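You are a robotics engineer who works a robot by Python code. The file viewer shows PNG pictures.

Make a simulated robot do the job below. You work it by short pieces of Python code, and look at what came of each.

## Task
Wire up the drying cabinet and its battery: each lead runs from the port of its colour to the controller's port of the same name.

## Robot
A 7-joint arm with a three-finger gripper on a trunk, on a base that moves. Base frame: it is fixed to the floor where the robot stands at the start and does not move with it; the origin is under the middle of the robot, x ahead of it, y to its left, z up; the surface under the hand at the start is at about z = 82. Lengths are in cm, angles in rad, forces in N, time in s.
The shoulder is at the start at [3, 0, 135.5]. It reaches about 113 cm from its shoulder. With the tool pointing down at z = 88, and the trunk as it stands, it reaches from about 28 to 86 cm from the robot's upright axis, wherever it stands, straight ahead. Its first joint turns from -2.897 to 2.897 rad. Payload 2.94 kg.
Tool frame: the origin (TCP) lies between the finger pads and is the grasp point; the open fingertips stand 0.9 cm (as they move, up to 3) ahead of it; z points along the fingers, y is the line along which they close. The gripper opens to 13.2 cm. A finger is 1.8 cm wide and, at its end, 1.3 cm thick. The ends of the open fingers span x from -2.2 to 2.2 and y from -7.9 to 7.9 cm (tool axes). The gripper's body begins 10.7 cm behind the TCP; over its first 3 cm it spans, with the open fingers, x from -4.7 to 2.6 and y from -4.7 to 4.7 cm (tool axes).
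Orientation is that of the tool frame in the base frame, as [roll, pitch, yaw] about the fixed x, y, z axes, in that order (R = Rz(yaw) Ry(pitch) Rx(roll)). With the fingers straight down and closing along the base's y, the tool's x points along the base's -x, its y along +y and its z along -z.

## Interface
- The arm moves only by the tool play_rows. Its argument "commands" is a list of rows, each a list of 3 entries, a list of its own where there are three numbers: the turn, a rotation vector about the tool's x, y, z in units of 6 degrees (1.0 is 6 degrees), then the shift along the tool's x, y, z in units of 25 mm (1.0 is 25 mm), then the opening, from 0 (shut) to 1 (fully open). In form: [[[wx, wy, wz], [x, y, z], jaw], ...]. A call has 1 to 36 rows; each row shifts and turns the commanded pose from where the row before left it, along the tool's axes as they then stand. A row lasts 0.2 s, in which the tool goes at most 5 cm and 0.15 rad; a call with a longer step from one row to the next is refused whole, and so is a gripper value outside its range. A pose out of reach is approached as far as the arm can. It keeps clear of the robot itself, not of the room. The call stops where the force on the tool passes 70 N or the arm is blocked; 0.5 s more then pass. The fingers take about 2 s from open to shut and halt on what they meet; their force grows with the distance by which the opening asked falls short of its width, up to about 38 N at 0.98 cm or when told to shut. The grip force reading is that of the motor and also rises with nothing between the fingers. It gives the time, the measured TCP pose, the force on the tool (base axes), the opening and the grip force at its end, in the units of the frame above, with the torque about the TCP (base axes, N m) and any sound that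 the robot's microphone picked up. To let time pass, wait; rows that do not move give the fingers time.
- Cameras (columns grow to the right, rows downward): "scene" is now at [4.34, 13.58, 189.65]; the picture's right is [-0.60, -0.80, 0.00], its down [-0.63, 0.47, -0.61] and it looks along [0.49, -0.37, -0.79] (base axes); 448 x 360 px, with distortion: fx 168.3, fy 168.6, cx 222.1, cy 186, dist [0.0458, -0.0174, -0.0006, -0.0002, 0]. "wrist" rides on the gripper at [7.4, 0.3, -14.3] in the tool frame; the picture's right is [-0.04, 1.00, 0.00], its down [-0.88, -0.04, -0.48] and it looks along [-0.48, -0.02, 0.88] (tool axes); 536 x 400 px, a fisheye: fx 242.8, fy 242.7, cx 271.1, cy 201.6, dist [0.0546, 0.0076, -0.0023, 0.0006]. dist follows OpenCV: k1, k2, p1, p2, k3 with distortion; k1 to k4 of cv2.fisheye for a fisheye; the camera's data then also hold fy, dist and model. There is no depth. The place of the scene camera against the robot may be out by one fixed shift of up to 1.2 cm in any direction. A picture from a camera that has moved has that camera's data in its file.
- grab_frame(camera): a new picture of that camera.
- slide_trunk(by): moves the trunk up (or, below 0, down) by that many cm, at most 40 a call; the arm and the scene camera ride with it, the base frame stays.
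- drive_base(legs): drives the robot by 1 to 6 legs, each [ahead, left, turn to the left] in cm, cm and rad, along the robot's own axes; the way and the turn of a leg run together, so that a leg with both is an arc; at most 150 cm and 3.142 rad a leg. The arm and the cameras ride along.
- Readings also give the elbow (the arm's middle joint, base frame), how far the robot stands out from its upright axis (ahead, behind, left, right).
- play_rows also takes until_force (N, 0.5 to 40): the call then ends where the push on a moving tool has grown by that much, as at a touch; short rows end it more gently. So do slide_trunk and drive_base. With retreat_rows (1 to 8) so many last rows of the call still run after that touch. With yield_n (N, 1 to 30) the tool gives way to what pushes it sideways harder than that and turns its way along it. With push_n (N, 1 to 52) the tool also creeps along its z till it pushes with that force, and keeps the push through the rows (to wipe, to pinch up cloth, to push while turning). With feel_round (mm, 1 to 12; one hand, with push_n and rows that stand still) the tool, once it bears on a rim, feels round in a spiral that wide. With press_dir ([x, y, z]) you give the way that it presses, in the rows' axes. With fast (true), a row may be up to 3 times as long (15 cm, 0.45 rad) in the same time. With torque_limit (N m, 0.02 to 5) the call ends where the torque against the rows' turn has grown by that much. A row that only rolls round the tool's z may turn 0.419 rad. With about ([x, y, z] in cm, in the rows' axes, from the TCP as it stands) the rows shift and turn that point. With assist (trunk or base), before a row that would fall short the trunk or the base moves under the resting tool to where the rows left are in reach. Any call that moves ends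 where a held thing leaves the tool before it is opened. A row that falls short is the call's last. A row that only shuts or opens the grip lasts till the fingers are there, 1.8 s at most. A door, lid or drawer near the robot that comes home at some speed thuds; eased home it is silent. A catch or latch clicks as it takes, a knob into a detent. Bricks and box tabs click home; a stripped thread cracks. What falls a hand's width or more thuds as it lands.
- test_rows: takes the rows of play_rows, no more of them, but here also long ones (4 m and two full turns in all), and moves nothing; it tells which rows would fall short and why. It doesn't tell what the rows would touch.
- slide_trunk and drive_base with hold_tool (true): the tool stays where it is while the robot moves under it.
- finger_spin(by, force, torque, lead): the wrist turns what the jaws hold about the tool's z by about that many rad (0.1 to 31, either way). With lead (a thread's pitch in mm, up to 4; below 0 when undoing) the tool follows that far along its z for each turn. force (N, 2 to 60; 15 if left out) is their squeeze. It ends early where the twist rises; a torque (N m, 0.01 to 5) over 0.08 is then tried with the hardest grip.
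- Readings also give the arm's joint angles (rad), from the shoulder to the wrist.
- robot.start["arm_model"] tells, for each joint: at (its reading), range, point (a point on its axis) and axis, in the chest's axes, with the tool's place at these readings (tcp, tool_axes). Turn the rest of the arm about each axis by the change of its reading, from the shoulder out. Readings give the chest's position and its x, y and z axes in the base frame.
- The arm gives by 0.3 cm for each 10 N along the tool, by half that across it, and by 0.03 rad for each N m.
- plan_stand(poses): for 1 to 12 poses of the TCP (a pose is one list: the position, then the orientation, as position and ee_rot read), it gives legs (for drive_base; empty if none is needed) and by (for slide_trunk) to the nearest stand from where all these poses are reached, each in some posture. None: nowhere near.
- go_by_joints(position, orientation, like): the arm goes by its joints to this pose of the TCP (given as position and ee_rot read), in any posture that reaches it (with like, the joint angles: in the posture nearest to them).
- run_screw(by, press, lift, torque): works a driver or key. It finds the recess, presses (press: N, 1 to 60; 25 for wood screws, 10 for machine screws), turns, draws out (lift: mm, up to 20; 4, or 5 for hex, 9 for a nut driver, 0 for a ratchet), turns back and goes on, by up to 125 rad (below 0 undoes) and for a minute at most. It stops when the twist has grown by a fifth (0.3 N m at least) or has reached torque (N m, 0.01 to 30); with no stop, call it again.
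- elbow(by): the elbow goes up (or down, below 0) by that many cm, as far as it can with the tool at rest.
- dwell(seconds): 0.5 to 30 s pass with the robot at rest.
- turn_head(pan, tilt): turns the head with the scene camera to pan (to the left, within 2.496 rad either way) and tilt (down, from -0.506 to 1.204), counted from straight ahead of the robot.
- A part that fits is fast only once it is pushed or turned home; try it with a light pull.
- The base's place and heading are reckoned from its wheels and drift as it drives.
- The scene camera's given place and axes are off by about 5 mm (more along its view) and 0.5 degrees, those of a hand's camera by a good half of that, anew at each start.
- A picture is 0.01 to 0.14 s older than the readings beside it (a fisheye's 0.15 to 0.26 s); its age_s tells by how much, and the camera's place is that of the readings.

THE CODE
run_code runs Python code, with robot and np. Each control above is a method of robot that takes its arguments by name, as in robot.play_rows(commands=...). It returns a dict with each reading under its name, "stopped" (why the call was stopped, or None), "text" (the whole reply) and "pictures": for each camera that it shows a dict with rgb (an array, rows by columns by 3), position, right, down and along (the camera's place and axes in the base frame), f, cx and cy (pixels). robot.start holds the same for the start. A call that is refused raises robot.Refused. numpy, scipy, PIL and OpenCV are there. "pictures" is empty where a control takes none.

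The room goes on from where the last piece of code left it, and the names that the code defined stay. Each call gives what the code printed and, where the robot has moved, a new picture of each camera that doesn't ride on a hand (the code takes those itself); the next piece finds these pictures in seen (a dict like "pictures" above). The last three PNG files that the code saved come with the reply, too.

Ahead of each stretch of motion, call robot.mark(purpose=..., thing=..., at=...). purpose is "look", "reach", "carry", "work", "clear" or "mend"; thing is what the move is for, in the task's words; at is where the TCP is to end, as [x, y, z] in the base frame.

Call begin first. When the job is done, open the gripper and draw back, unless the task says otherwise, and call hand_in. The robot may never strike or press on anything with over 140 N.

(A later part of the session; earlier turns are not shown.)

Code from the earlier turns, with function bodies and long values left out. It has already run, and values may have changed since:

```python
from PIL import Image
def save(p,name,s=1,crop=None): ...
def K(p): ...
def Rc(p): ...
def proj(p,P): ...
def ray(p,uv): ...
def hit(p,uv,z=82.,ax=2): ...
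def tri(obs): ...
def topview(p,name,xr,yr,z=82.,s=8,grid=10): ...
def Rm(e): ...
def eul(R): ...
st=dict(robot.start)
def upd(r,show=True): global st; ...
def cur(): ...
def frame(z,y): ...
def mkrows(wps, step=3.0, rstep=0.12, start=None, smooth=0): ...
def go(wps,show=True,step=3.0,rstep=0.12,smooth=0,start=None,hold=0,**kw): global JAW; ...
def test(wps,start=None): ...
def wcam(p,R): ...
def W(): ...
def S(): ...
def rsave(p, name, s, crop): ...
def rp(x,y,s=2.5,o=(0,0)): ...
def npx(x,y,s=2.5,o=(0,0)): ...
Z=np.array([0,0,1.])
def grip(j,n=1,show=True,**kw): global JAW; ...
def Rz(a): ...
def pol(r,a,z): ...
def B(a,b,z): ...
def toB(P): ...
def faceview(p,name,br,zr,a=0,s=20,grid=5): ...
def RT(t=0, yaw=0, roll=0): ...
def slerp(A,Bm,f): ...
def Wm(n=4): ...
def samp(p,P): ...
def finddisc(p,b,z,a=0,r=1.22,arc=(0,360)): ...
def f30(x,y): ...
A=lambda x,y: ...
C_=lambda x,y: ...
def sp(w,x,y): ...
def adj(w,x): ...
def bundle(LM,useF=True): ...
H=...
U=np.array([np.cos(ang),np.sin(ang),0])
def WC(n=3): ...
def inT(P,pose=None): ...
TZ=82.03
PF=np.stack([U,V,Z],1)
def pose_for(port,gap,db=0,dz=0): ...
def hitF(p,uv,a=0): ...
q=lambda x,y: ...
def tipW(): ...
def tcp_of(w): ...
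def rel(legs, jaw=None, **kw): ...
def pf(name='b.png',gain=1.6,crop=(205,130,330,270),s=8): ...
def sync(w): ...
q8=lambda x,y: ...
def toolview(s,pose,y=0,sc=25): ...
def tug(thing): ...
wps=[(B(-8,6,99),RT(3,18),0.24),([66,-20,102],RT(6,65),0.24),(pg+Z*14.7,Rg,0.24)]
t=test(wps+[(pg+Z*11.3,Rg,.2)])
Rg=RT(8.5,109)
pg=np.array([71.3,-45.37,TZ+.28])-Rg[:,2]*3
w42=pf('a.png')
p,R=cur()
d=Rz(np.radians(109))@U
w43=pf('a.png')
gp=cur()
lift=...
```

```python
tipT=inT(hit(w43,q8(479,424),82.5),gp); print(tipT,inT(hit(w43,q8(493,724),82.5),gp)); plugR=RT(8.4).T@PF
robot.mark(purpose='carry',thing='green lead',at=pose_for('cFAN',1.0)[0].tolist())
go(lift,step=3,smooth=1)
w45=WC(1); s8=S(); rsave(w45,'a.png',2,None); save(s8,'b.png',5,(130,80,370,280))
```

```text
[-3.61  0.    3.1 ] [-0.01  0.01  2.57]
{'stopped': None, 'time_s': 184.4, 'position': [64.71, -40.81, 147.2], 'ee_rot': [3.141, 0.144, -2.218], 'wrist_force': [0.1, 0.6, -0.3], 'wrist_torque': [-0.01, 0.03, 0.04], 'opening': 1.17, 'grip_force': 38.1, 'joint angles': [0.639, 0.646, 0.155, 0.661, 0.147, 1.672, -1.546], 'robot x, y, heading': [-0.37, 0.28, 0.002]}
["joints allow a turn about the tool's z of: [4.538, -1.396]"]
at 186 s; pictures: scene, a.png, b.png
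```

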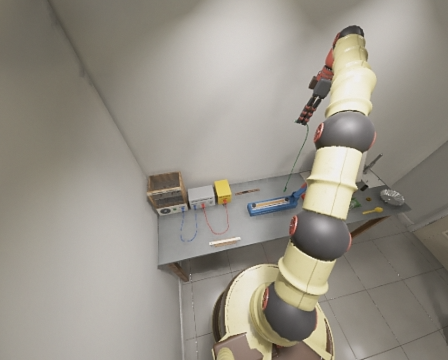

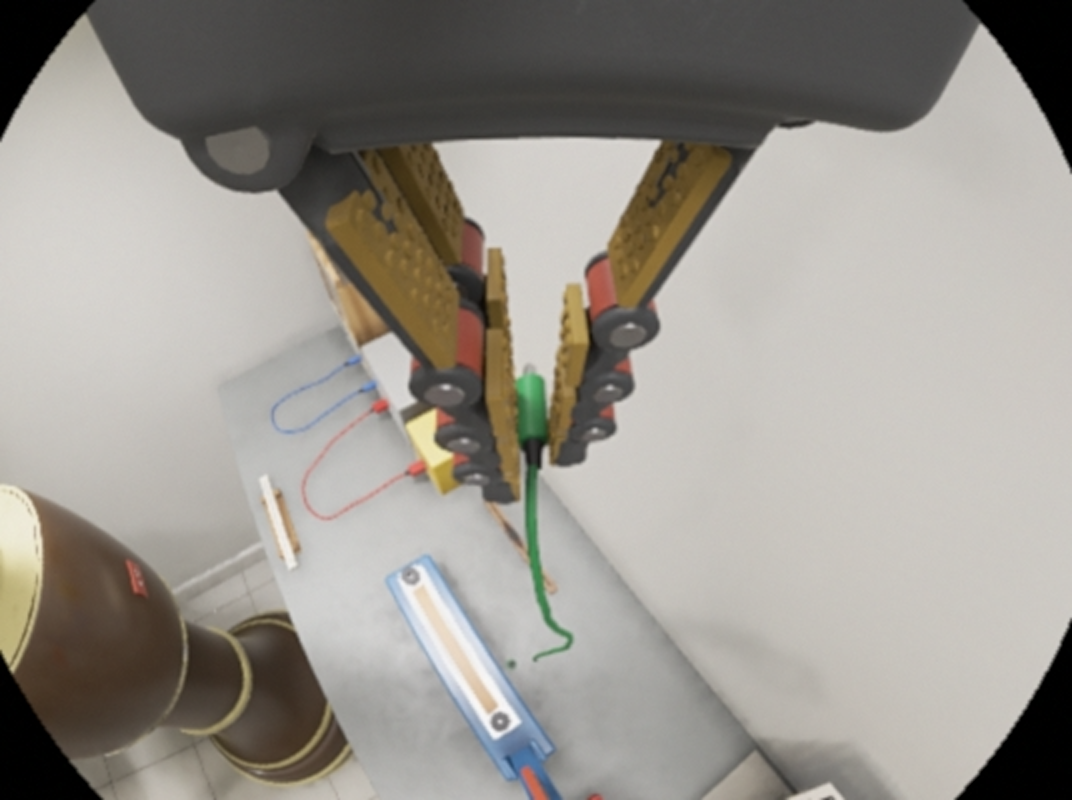

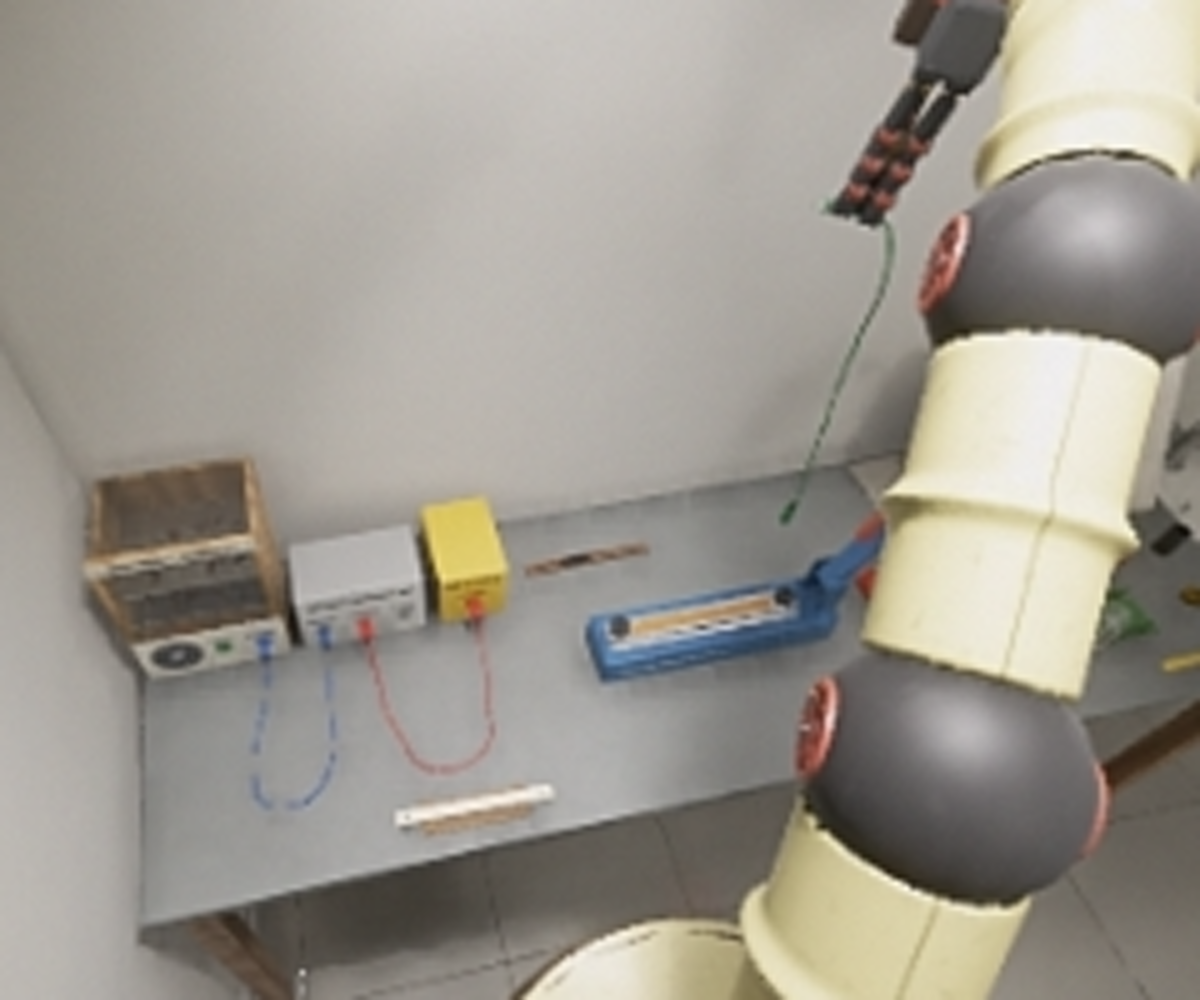

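```python
print(tri([(w45,rp(511,664,2)),(s8,npx(785,523,5,(130,80)))])[0]-cur()[0])
pp,Rp=pose_for('cFAN',1.0)
p,R=cur(); e1=B(-7,0.5,136.5); n=20; wps=[]
for i in range(1,n+1):
    s=(1-np.cos(np.pi*i/n))/2; P=p+(e1-p)*s; P[2]=p[2]+(e1[2]-p[2])*(i/n)**2.2; wps.append((P,slerp(R,Rp,s),0,4.9))
robot.mark(purpose='carry',thing='green lead',at=pp.tolist())
go(wps)
w46=WC(1); s9=S(); rsave(w46,'a.png',2,None); save(s9,'b.png',5,(130,80,370,280))
```

```text
[ -4.89  -1.91 -42.81]
{'stopped': None, 'time_s': 191.3, 'position': [63.74, 0.98, 136.31], 'ee_rot': [3.138, 0.151, 3.053], 'wrist_force': [0.2, 0.3, 0.0], 'wrist_torque': [0.01, 0.04, 0.02], 'opening': 1.17, 'grip_force': 38.3, 'joint angles': [-0.021, 0.04, 0.51, 1.395, -0.014, 1.044, 0.115], 'robot x, y, heading': [-0.37, 0.28, 0.002]}
["joints allow a turn about the tool's z of: [2.793, -2.967]"]
at 193 s; pictures: scene, a.png, b.png
```

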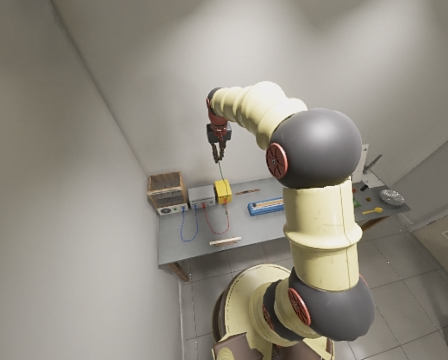

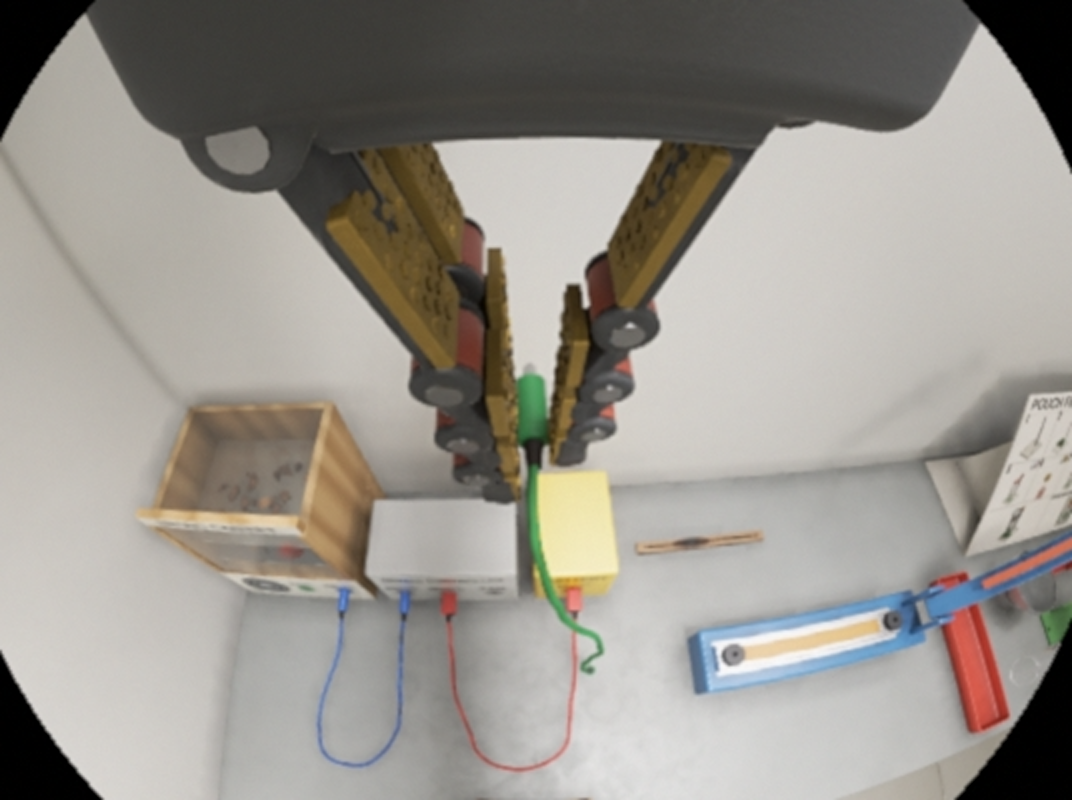

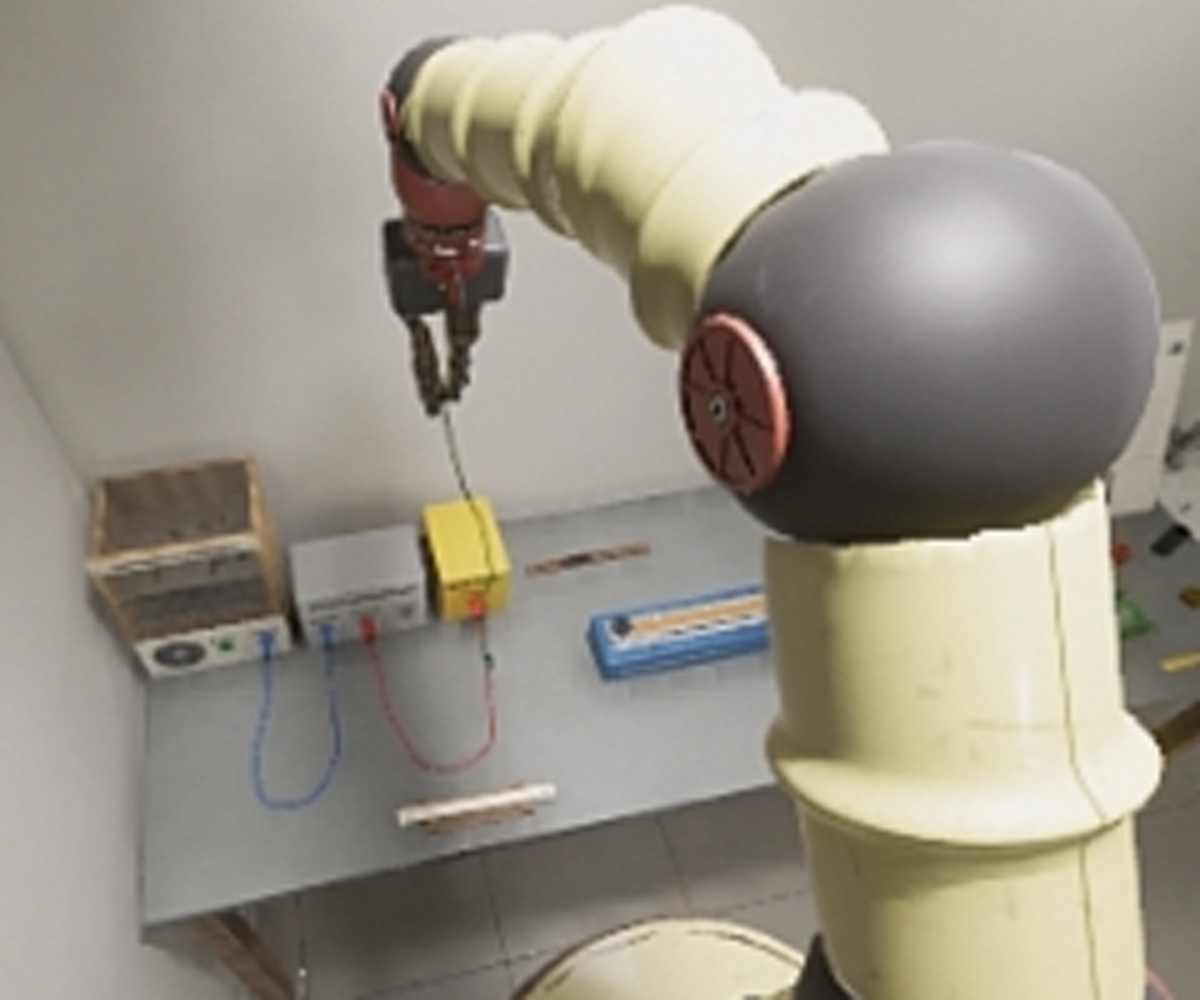

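```python
ims=[]
for i in range(8):
    w=adj(W(),H); ims.append(topview(w,None,(48,72),(-12,14),z=85,s=13,grid=5))
Image.fromarray(np.vstack([np.hstack(ims[:4]),np.hstack(ims[4:])])).save('a.png')
upd(robot.dwell(seconds=3))
ims=[]
for i in range(8):
    w=adj(W(),H); ims.append(topview(w,None,(48,72),(-12,14),z=85,s=13,grid=5))
Image.fromarray(np.vstack([np.hstack(ims[:4]),np.hstack(ims[4:])])).save('b.png')
```

```text
{'stopped': None, 'time_s': 199.0, 'position': [63.71, 1.01, 136.32], 'ee_rot': [3.138, 0.151, 3.052], 'wrist_force': [-0.1, 1.0, -1.0], 'wrist_torque': [-0.02, 0.01, 0.02], 'opening': 1.17, 'grip_force': 37.4, 'joint angles': [-0.021, 0.038, 0.51, 1.396, -0.014, 1.044, 0.115], 'robot x, y, heading': [-0.37, 0.28, 0.002]}
['mean force: [-0.04, -0.11, -0.23]']
at 199 s; pictures: scene, a.png, b.png
```

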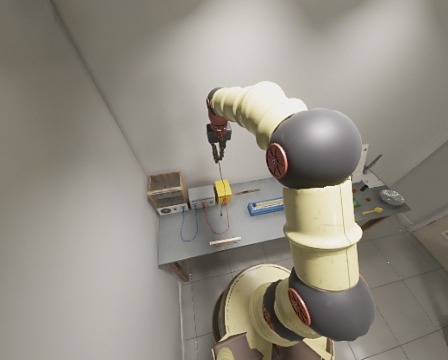

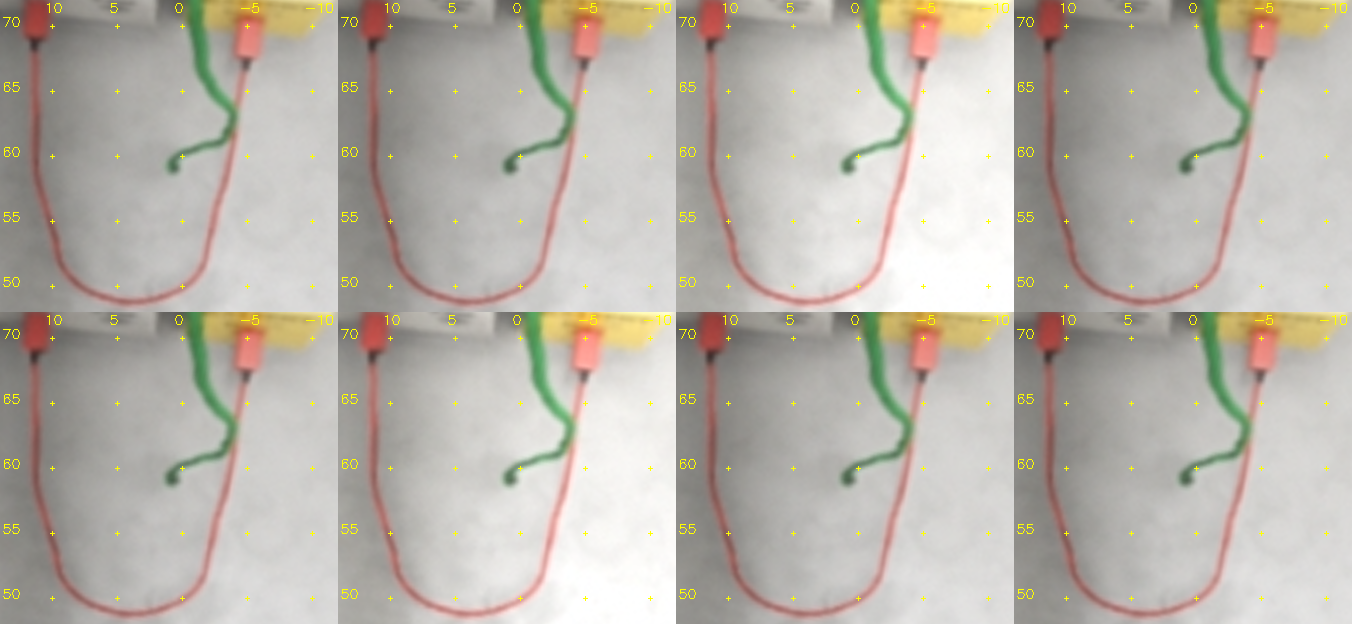

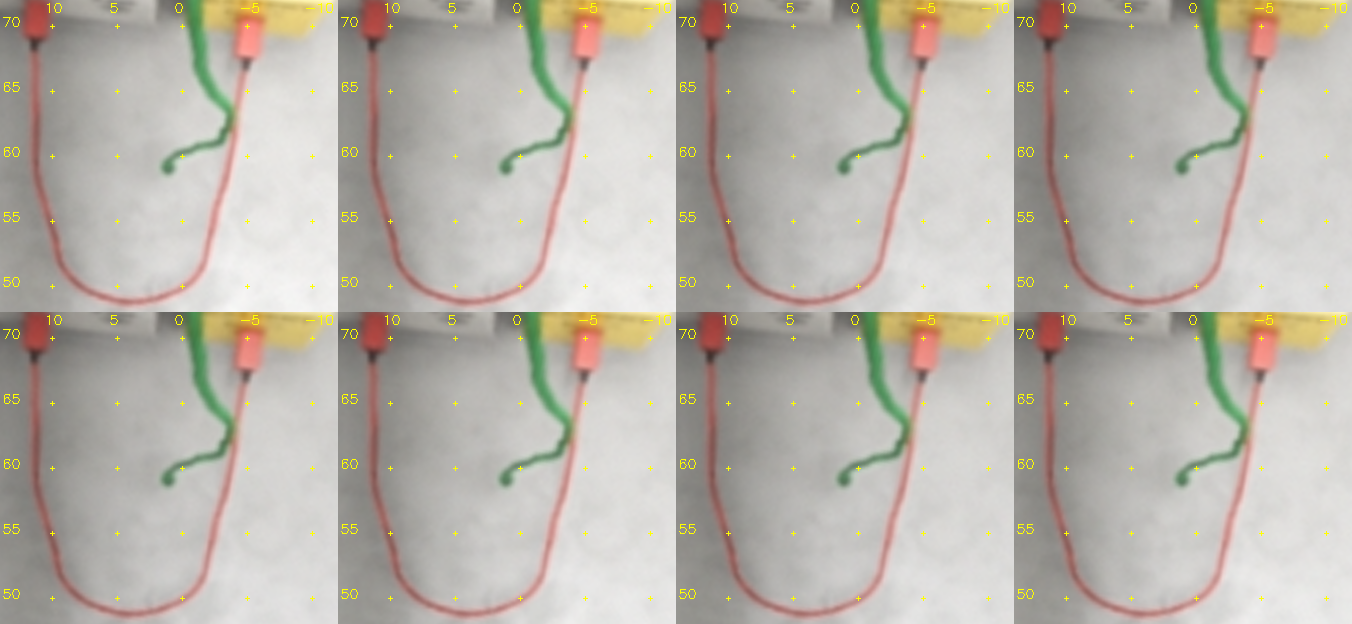

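```python
lay=[(B(-5,0.7,132),Rp,0,.9),(B(-14,1,127),Rp,0,2),(B(-18.5,5,119),Rp,0),(B(-18.5,17,110),Rp,0),(B(-15,27.5,101),Rp,0),(B(-10,31,93),Rp,0),(pp,Rp,0,1.2)]
robot.mark(purpose='carry',thing='green lead',at=pp.tolist())
print(len(mkrows(lay,2.7)))
go(lay,step=2.7,smooth=1)
w47=pf(); sync(w47); rsave(w47,'a.png',2,None); print(toB(tipW()))
```

```text
38
{'stopped': None, 'time_s': 206.6, 'position': [66.29, 31.25, 90.49], 'ee_rot': [-3.142, 0.141, 3.055], 'wrist_force': [0.4, -1.1, -0.5], 'wrist_torque': [-0.02, 0.0, 0.01], 'opening': 1.17, 'grip_force': 37.8, 'joint angles': [-0.487, 0.796, 0.7, 1.005, -0.157, 0.518, 0.707], 'robot x, y, heading': [-0.37, 0.28, 0.002]}
["joints allow a turn about the tool's z of: [2.269, -3.665]"]
{'stopped': None, 'time_s': 207.4, 'position': [68.02, 31.11, 89.2], 'ee_rot': [-3.142, 0.14, 3.053], 'wrist_force': [-0.2, -0.9, 0.1], 'wrist_torque': [0.01, 0.01, -0.01], 'opening': 1.17, 'grip_force': 38.0, 'joint angles': [-0.475, 0.857, 0.672, 0.953, -0.148, 0.536, 0.686], 'robot x, y, heading': [-0.37, 0.28, 0.002]}
["joints allow a turn about the tool's z of: [2.269, -3.665]"]
[-1.13 30.81 86.69]
at 207 s; pictures: scene, b.png, a.png
```

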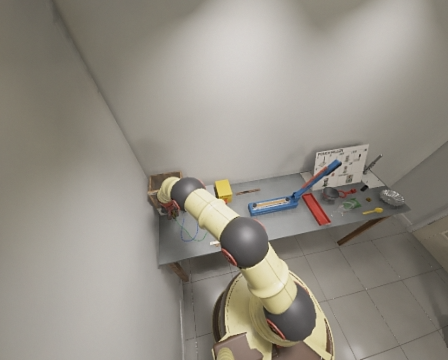

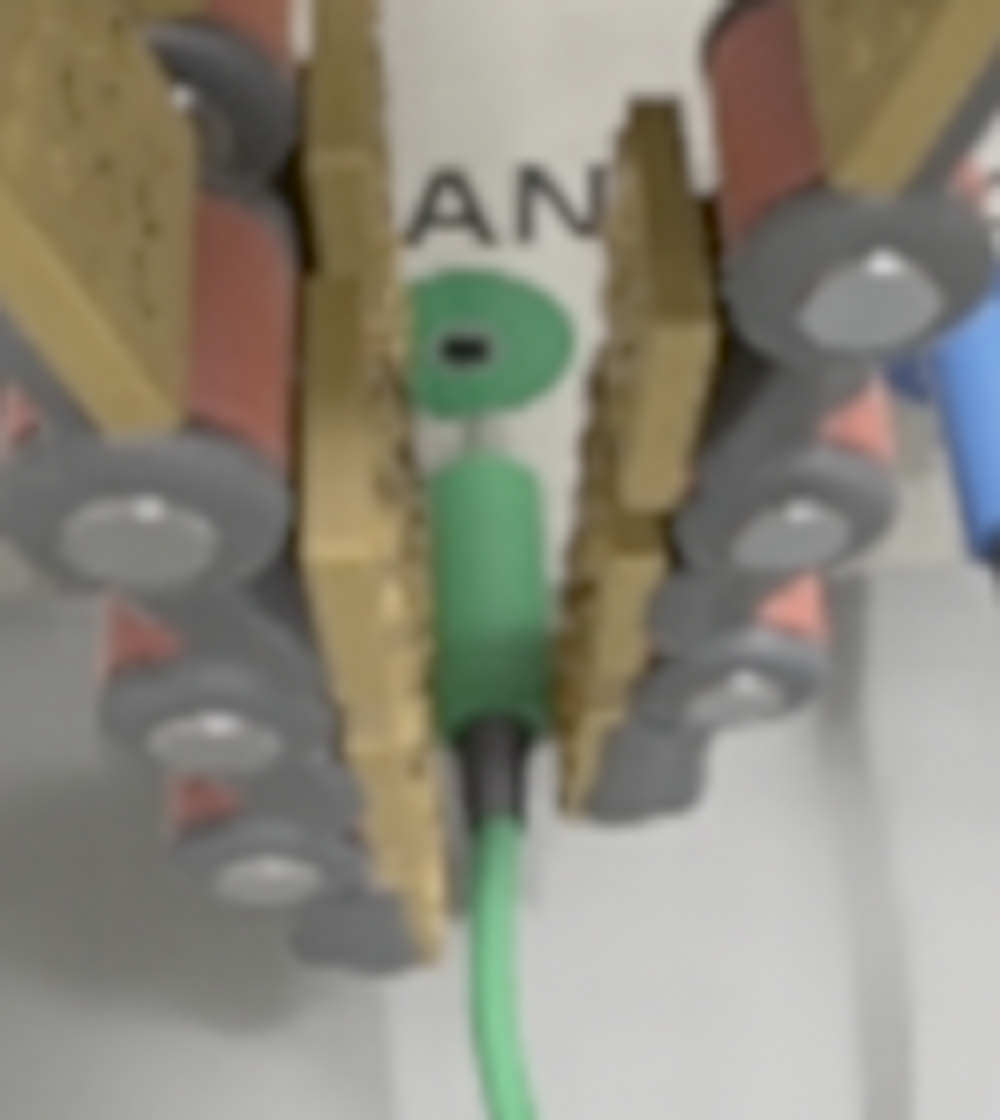

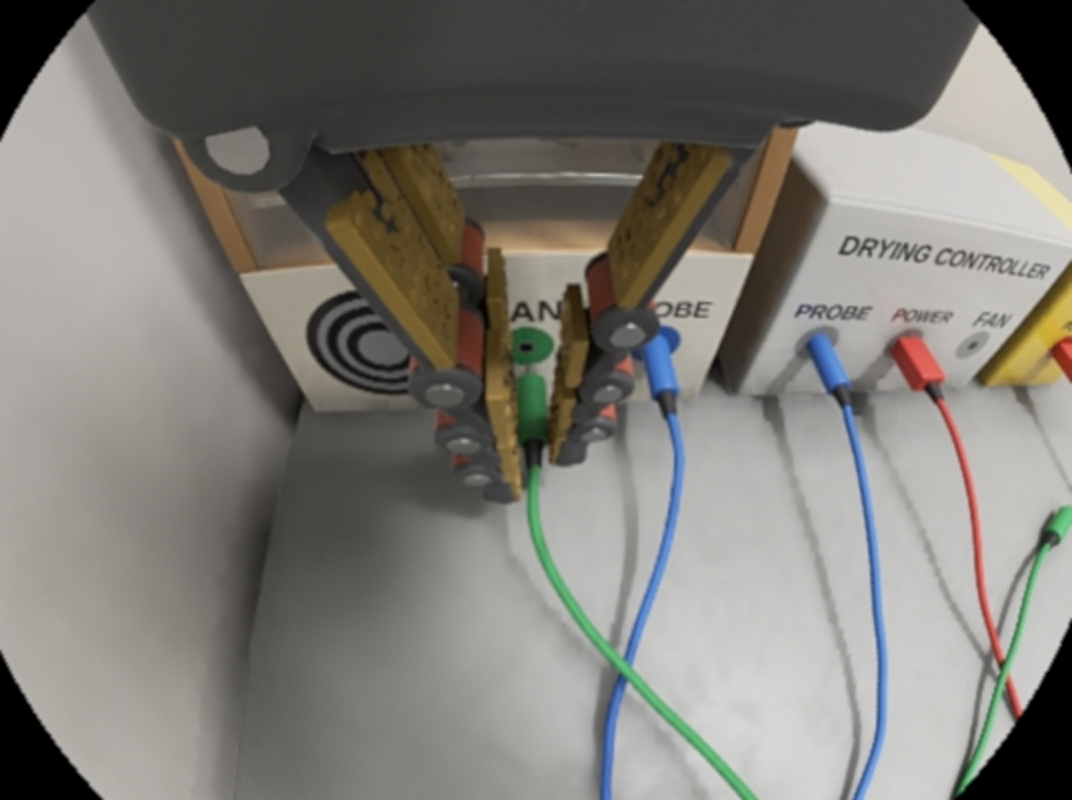

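```python
sl=toB(hitF(w47,q8(465,349),.1)); tp=toB(tipW()); print(sl,tp)
robot.mark(purpose='work',thing="green lead into the cabinet's FAN port",at=pose_for('cFAN',-1.0)[0].tolist())
db=sl[1]-tp[1]+.06; dz=(sl[2]+86.7)/2-tp[2]; print(db,dz)
rel([(-0.4-tp[0],db,dz,.3),(1.1,0,0,.12)],until_force=4)
print(toB(tipW())); w48=pf()
```

```text
[ 0.1  30.91 86.5 ] [-1.13 30.81 86.69]
0.16240416641777727 -0.09464579934501671
{'stopped': "stopped in row 13: the force on the tool changed by as much as was asked; the commanded pose now lies on the row's line, as far along as the tool got", 'time_s': 210.8, 'position': [69.64, 31.16, 89.04], 'ee_rot': [3.14, 0.141, 3.056], 'wrist_force': [-1.0, 1.6, 0.5], 'wrist_torque': [0.04, 0.02, 0.1], 'opening': 1.17, 'grip_force': 38.0, 'joint angles': [-0.463, 0.899, 0.642, 0.913, -0.136, 0.562, 0.66], 'robot x, y, heading': [-0.37, 0.28, 0.002]}
["joints allow a turn about the tool's z of: [2.269, -3.665]", "stopped in row 13: the force on the tool changed by as much as was asked; the commanded pose now lies on the row's line, as far along as the tool got"]
[ 0.54 30.99 86.48]
at 211 s; pictures: scene, b.png
```

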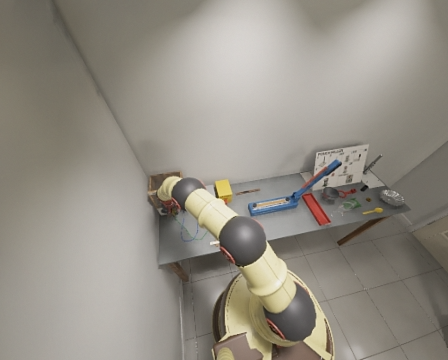

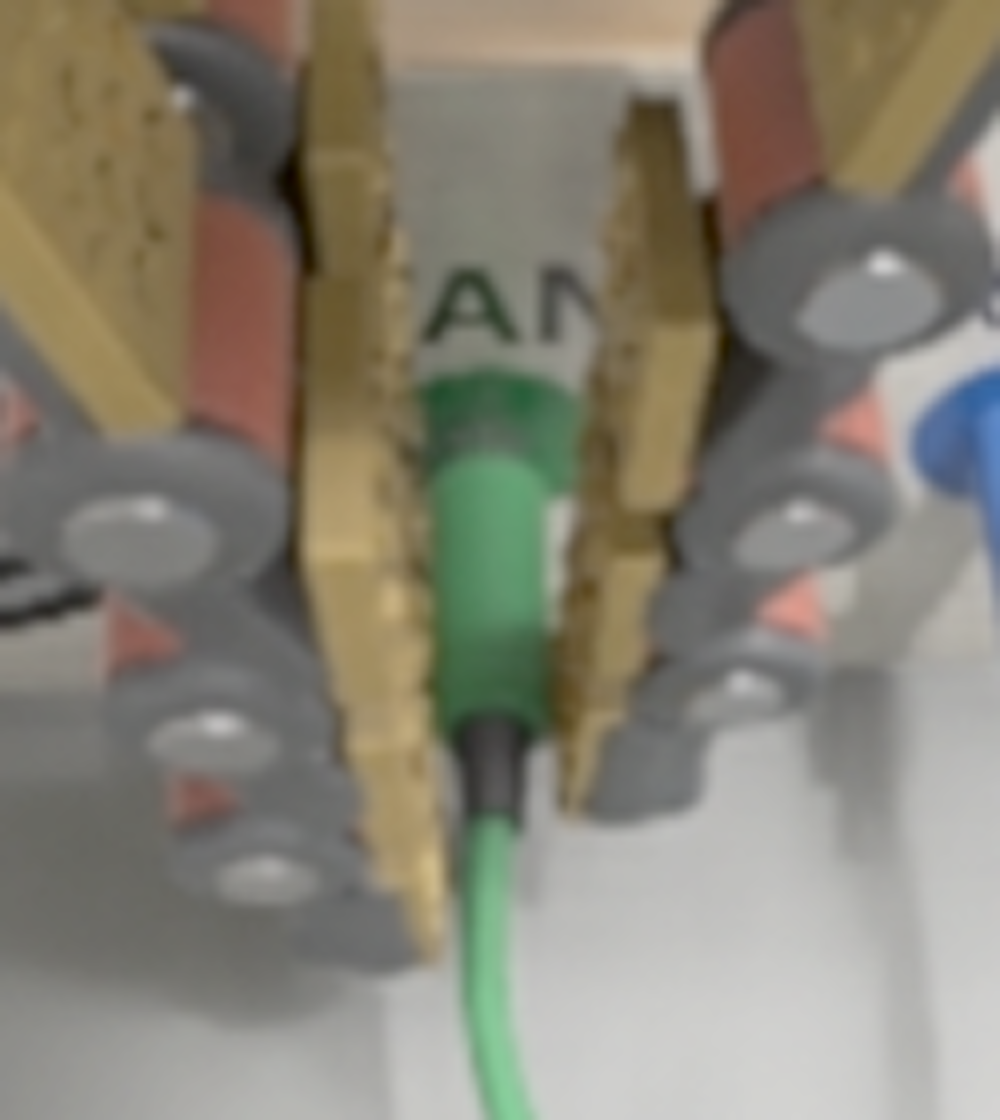

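```python
r=rel([(1.35,0.1,0.03,.11)],until_force=16)
print(toB(tipW())); w49=pf()
rear=hit(w47,rp(1054,533,2),82.6); tail=hit(w47,rp(1046,547,2),82.6); print(toB(rear),toB(tail))
```

```text
{'stopped': None, 'time_s': 213.6, 'position': [70.27, 31.2, 89.11], 'ee_rot': [-3.137, 0.13, 3.056], 'wrist_force': [-13.2, 1.5, 4.0], 'wrist_torque': [0.02, 0.22, 0.03], 'opening': 1.17, 'grip_force': 38.0, 'joint angles': [-0.457, 0.939, 0.614, 0.878, -0.124, 0.6, 0.642], 'robot x, y, heading': [-0.37, 0.28, 0.002]}
["joints allow a turn about the tool's z of: [2.269, -3.665]", 'heard: snap']
[ 1.14 31.07 86.5 ]
[-10.8    0.85  82.6 ] [-11.42   2.24  82.6 ]
at 214 s; pictures: scene, b.png
```

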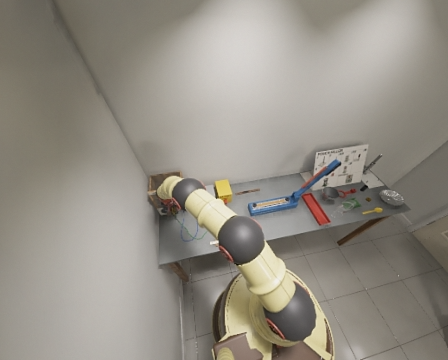

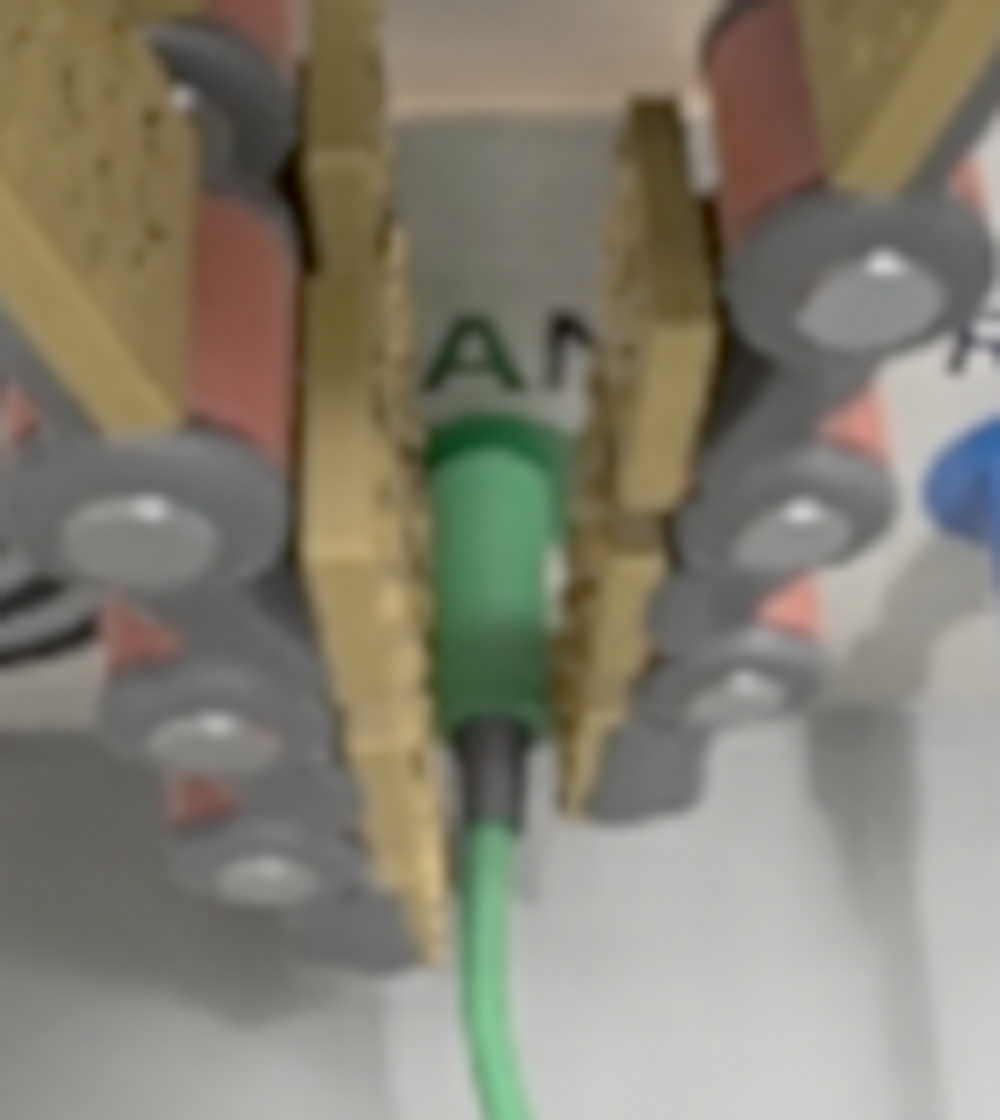

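```python
if tug('green plug in the cabinet'):
    p,R=cur()
    robot.mark(purpose='clear',thing='green plug in the cabinet',at=(p+Z*2.5-U*2).tolist())
    go([(p,R,0.2),(p+Z*2.5-U*2,R,0.2,1.2)],show=False); w50=pf('a.png')
    robot.mark(purpose='reach',thing='green lead, second plug',at=B(-10.8,.9,85.1).tolist())
    go([(B(-9,22,93),RT(5,-18),0.22),(B(-10.8,5,91.5),RT(2,-54),0.22),(B(-10.8,1.0,88),RT(2,-62),0.22,1.8)],smooth=1,hold=1)
    w51=WC(); sync(w51); rsave(w51,'b.png',2,None); topview(w51,'c.png',(54,66),(-7,7),z=82.6,s=60,grid=1)
```

```text
{'stopped': None, 'time_s': 215.7, 'position': [70.26, 31.13, 89.06], 'ee_rot': [-3.139, 0.144, 3.052], 'wrist_force': [3.6, -1.4, 0.6], 'wrist_torque': [-0.02, -0.08, -0.02], 'opening': 1.17, 'grip_force': 38.0, 'joint angles': [-0.461, 0.918, 0.63, 0.897, -0.141, 0.571, 0.665], 'robot x, y, heading': [-0.36, 0.28, 0.002]}
['mean force: [2.61, -0.99, 0.15]', "joints allow a turn about the tool's z of: [2.269, -3.665]"]
went back by 0.0037624578193673486
{'stopped': None, 'time_s': 220.7, 'position': [59.67, 1.86, 88.04], 'ee_rot': [-3.137, 0.035, 1.973], 'wrist_force': [0.6, 0.8, 0.8], 'wrist_torque': [-0.03, 0.0, 0.01], 'opening': 2.9, 'grip_force': 0.0, 'joint angles': [-0.047, 0.614, 0.866, 1.253, -0.087, 0.398, 1.299], 'robot x, y, heading': [-0.37, 0.28, 0.002]}
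["joints allow a turn about the tool's z of: [1.571, -4.189]"]
at 221 s; pictures: scene, a.png, b.png, c.png
```

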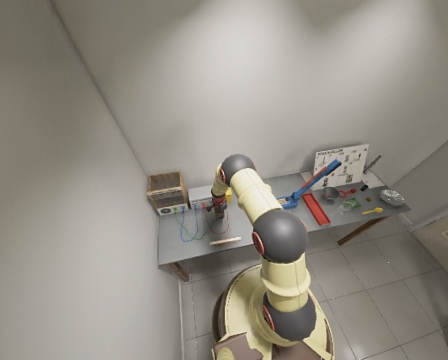

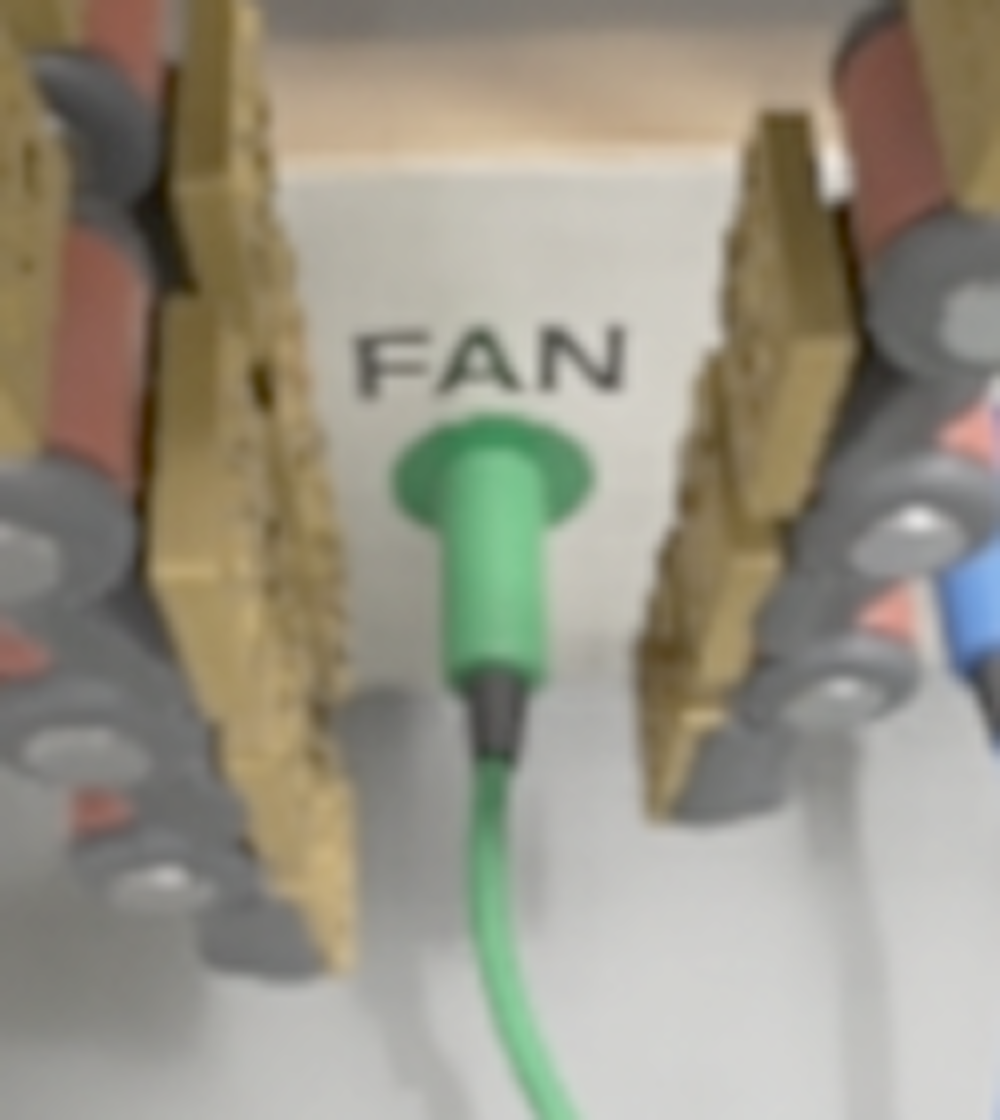

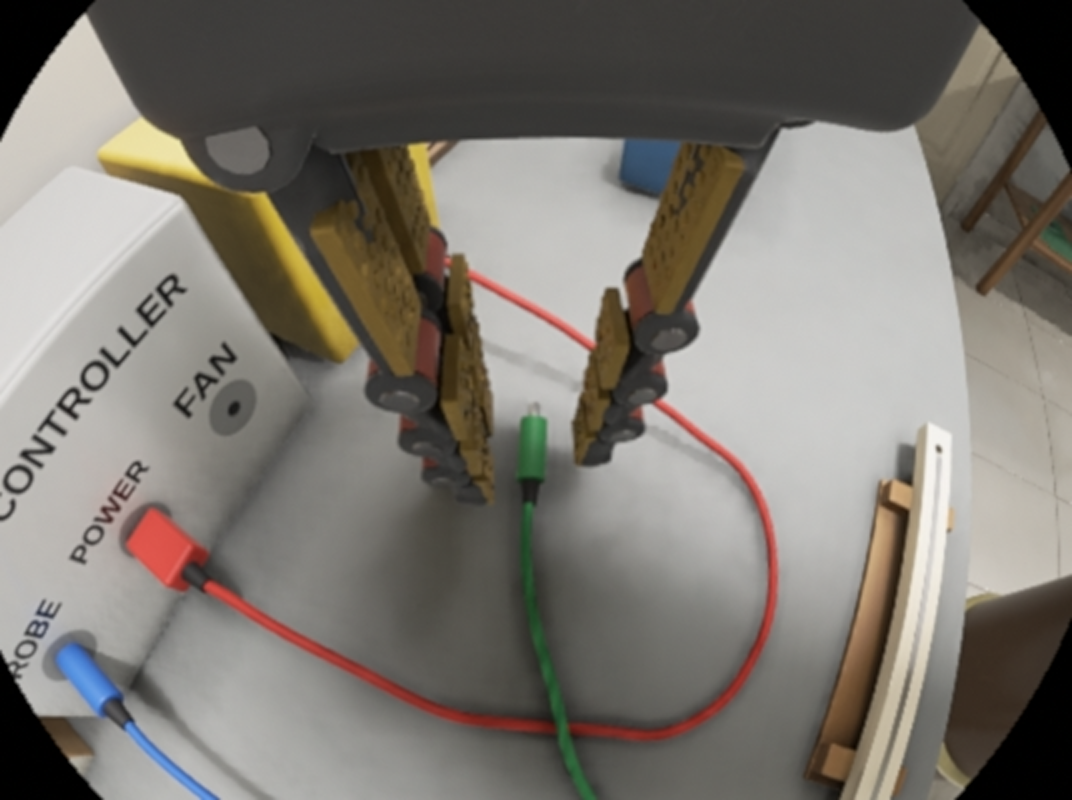

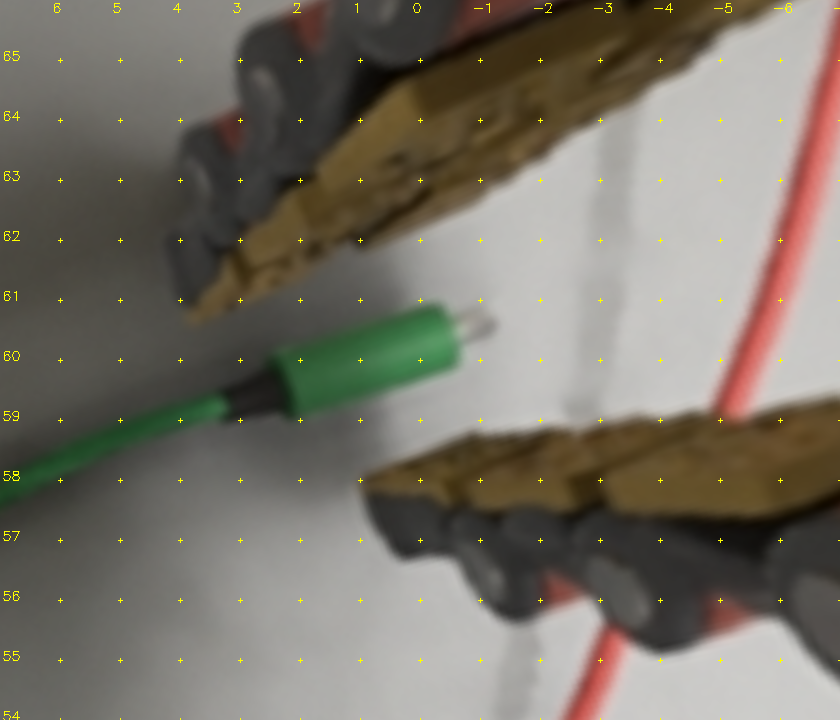

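```python
Rg=RT(2,-67.8); d=Rz(np.radians(-67.8))@U; pg=np.array([59.58,2.3,TZ+.15])+d*.2-Rg[:,2]*3
robot.mark(purpose='reach',thing='green lead, second plug',at=pg.tolist())
go([(pg+Z*1.2,Rg,0.18,.6),(pg,Rg,0.18,.4),(None,None,0)],hold=2)
w52=pf('a.png'); sync(w52)
```

```text
{'stopped': None, 'time_s': 223.8, 'position': [59.68, 2.32, 85.12], 'ee_rot': [-3.137, 0.039, 1.871], 'wrist_force': [0.1, -0.4, 0.8], 'wrist_torque': [0.01, 0.01, -0.01], 'opening': 1.13, 'grip_force': 37.5, 'joint angles': [-0.056, 0.675, 0.871, 1.208, -0.099, 0.377, 1.419], 'robot x, y, heading': [-0.37, 0.28, 0.002]}
['mean force: [-0.51, 0.07, -0.18]', "joints allow a turn about the tool's z of: [1.571, -4.363]"]
at 224 s; pictures: scene, a.png
```

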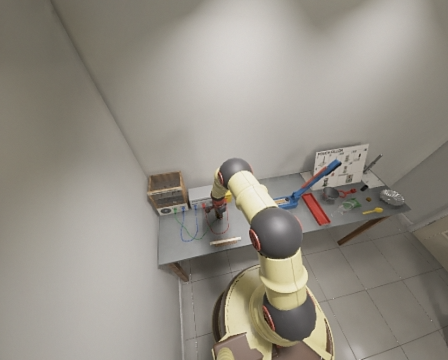

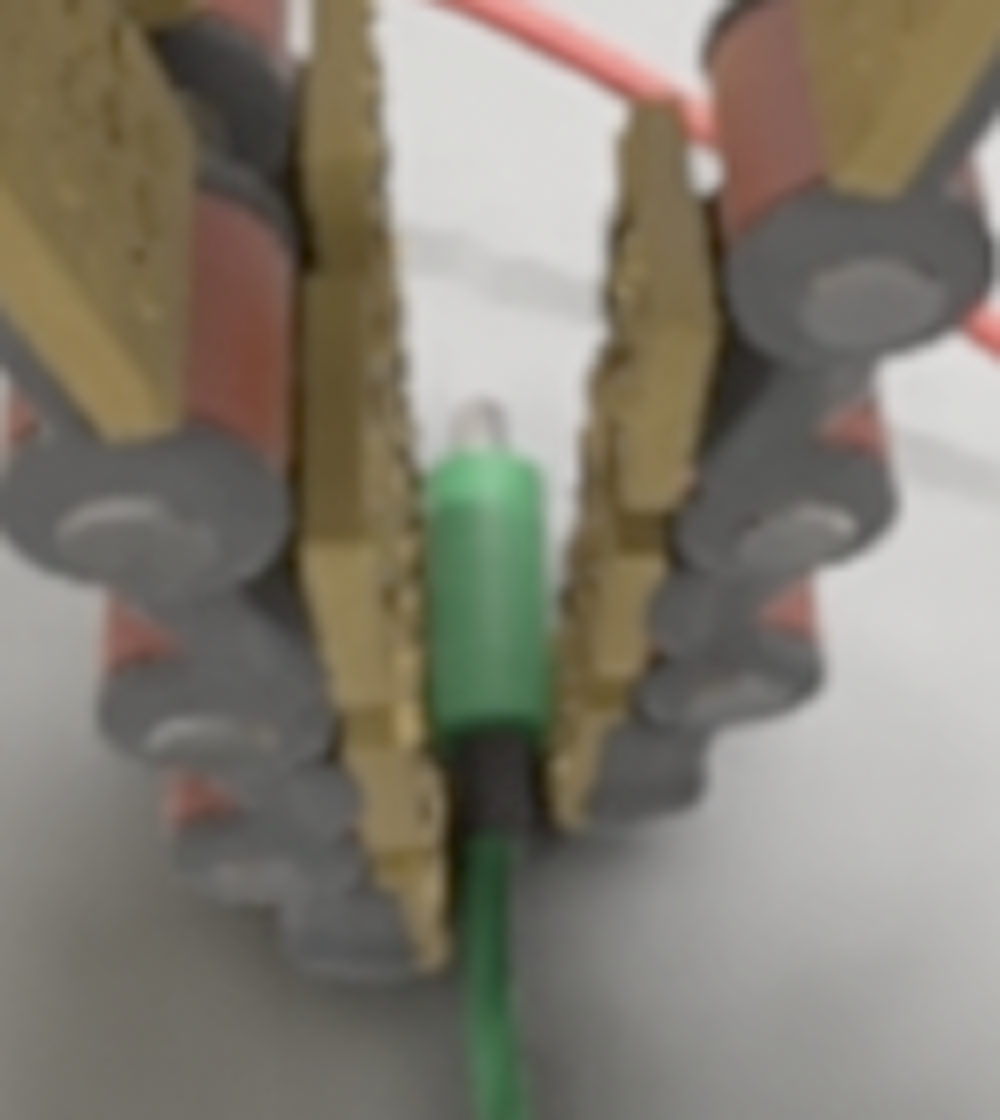

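```python
p,R=cur(); tipT=inT(hit(w52,q8(479,408),82.6)); print(tipT,inT(hit(w52,q8(493,736),82.6)))
plugR=RT(2.1).T@PF
pp,Rp=pose_for('FAN',0.9)
robot.mark(purpose='carry',thing='green lead, second plug',at=pp.tolist())
go([(p+Z*1.5,slerp(R,Rp,.08),0,1.0),(pp-U*2.5,Rp,0,1.5),(pp,Rp,0,1.0)],smooth=1,hold=2)
w53=pf(); sync(w53); rsave(w53,'a.png',2,None); print(toB(tipW()))
```

```text
[-3.51  0.01  2.64] [0.14 0.02 2.5 ]
{'stopped': None, 'time_s': 227.4, 'position': [66.58, 5.62, 89.44], 'ee_rot': [3.142, 0.043, 3.054], 'wrist_force': [-0.3, -0.4, 0.5], 'wrist_torque': [0.01, -0.02, -0.03], 'opening': 1.13, 'grip_force': 37.9, 'joint angles': [-0.087, 0.721, 0.747, 1.141, -0.01, 0.482, 0.187], 'robot x, y, heading': [-0.37, 0.28, 0.002]}
['mean force: [0.18, -0.11, 0.33]', "joints allow a turn about the tool's z of: [2.793, -3.142]"]
[-0.7   5.2  86.81]
at 227 s; pictures: scene, b.png, a.png
```

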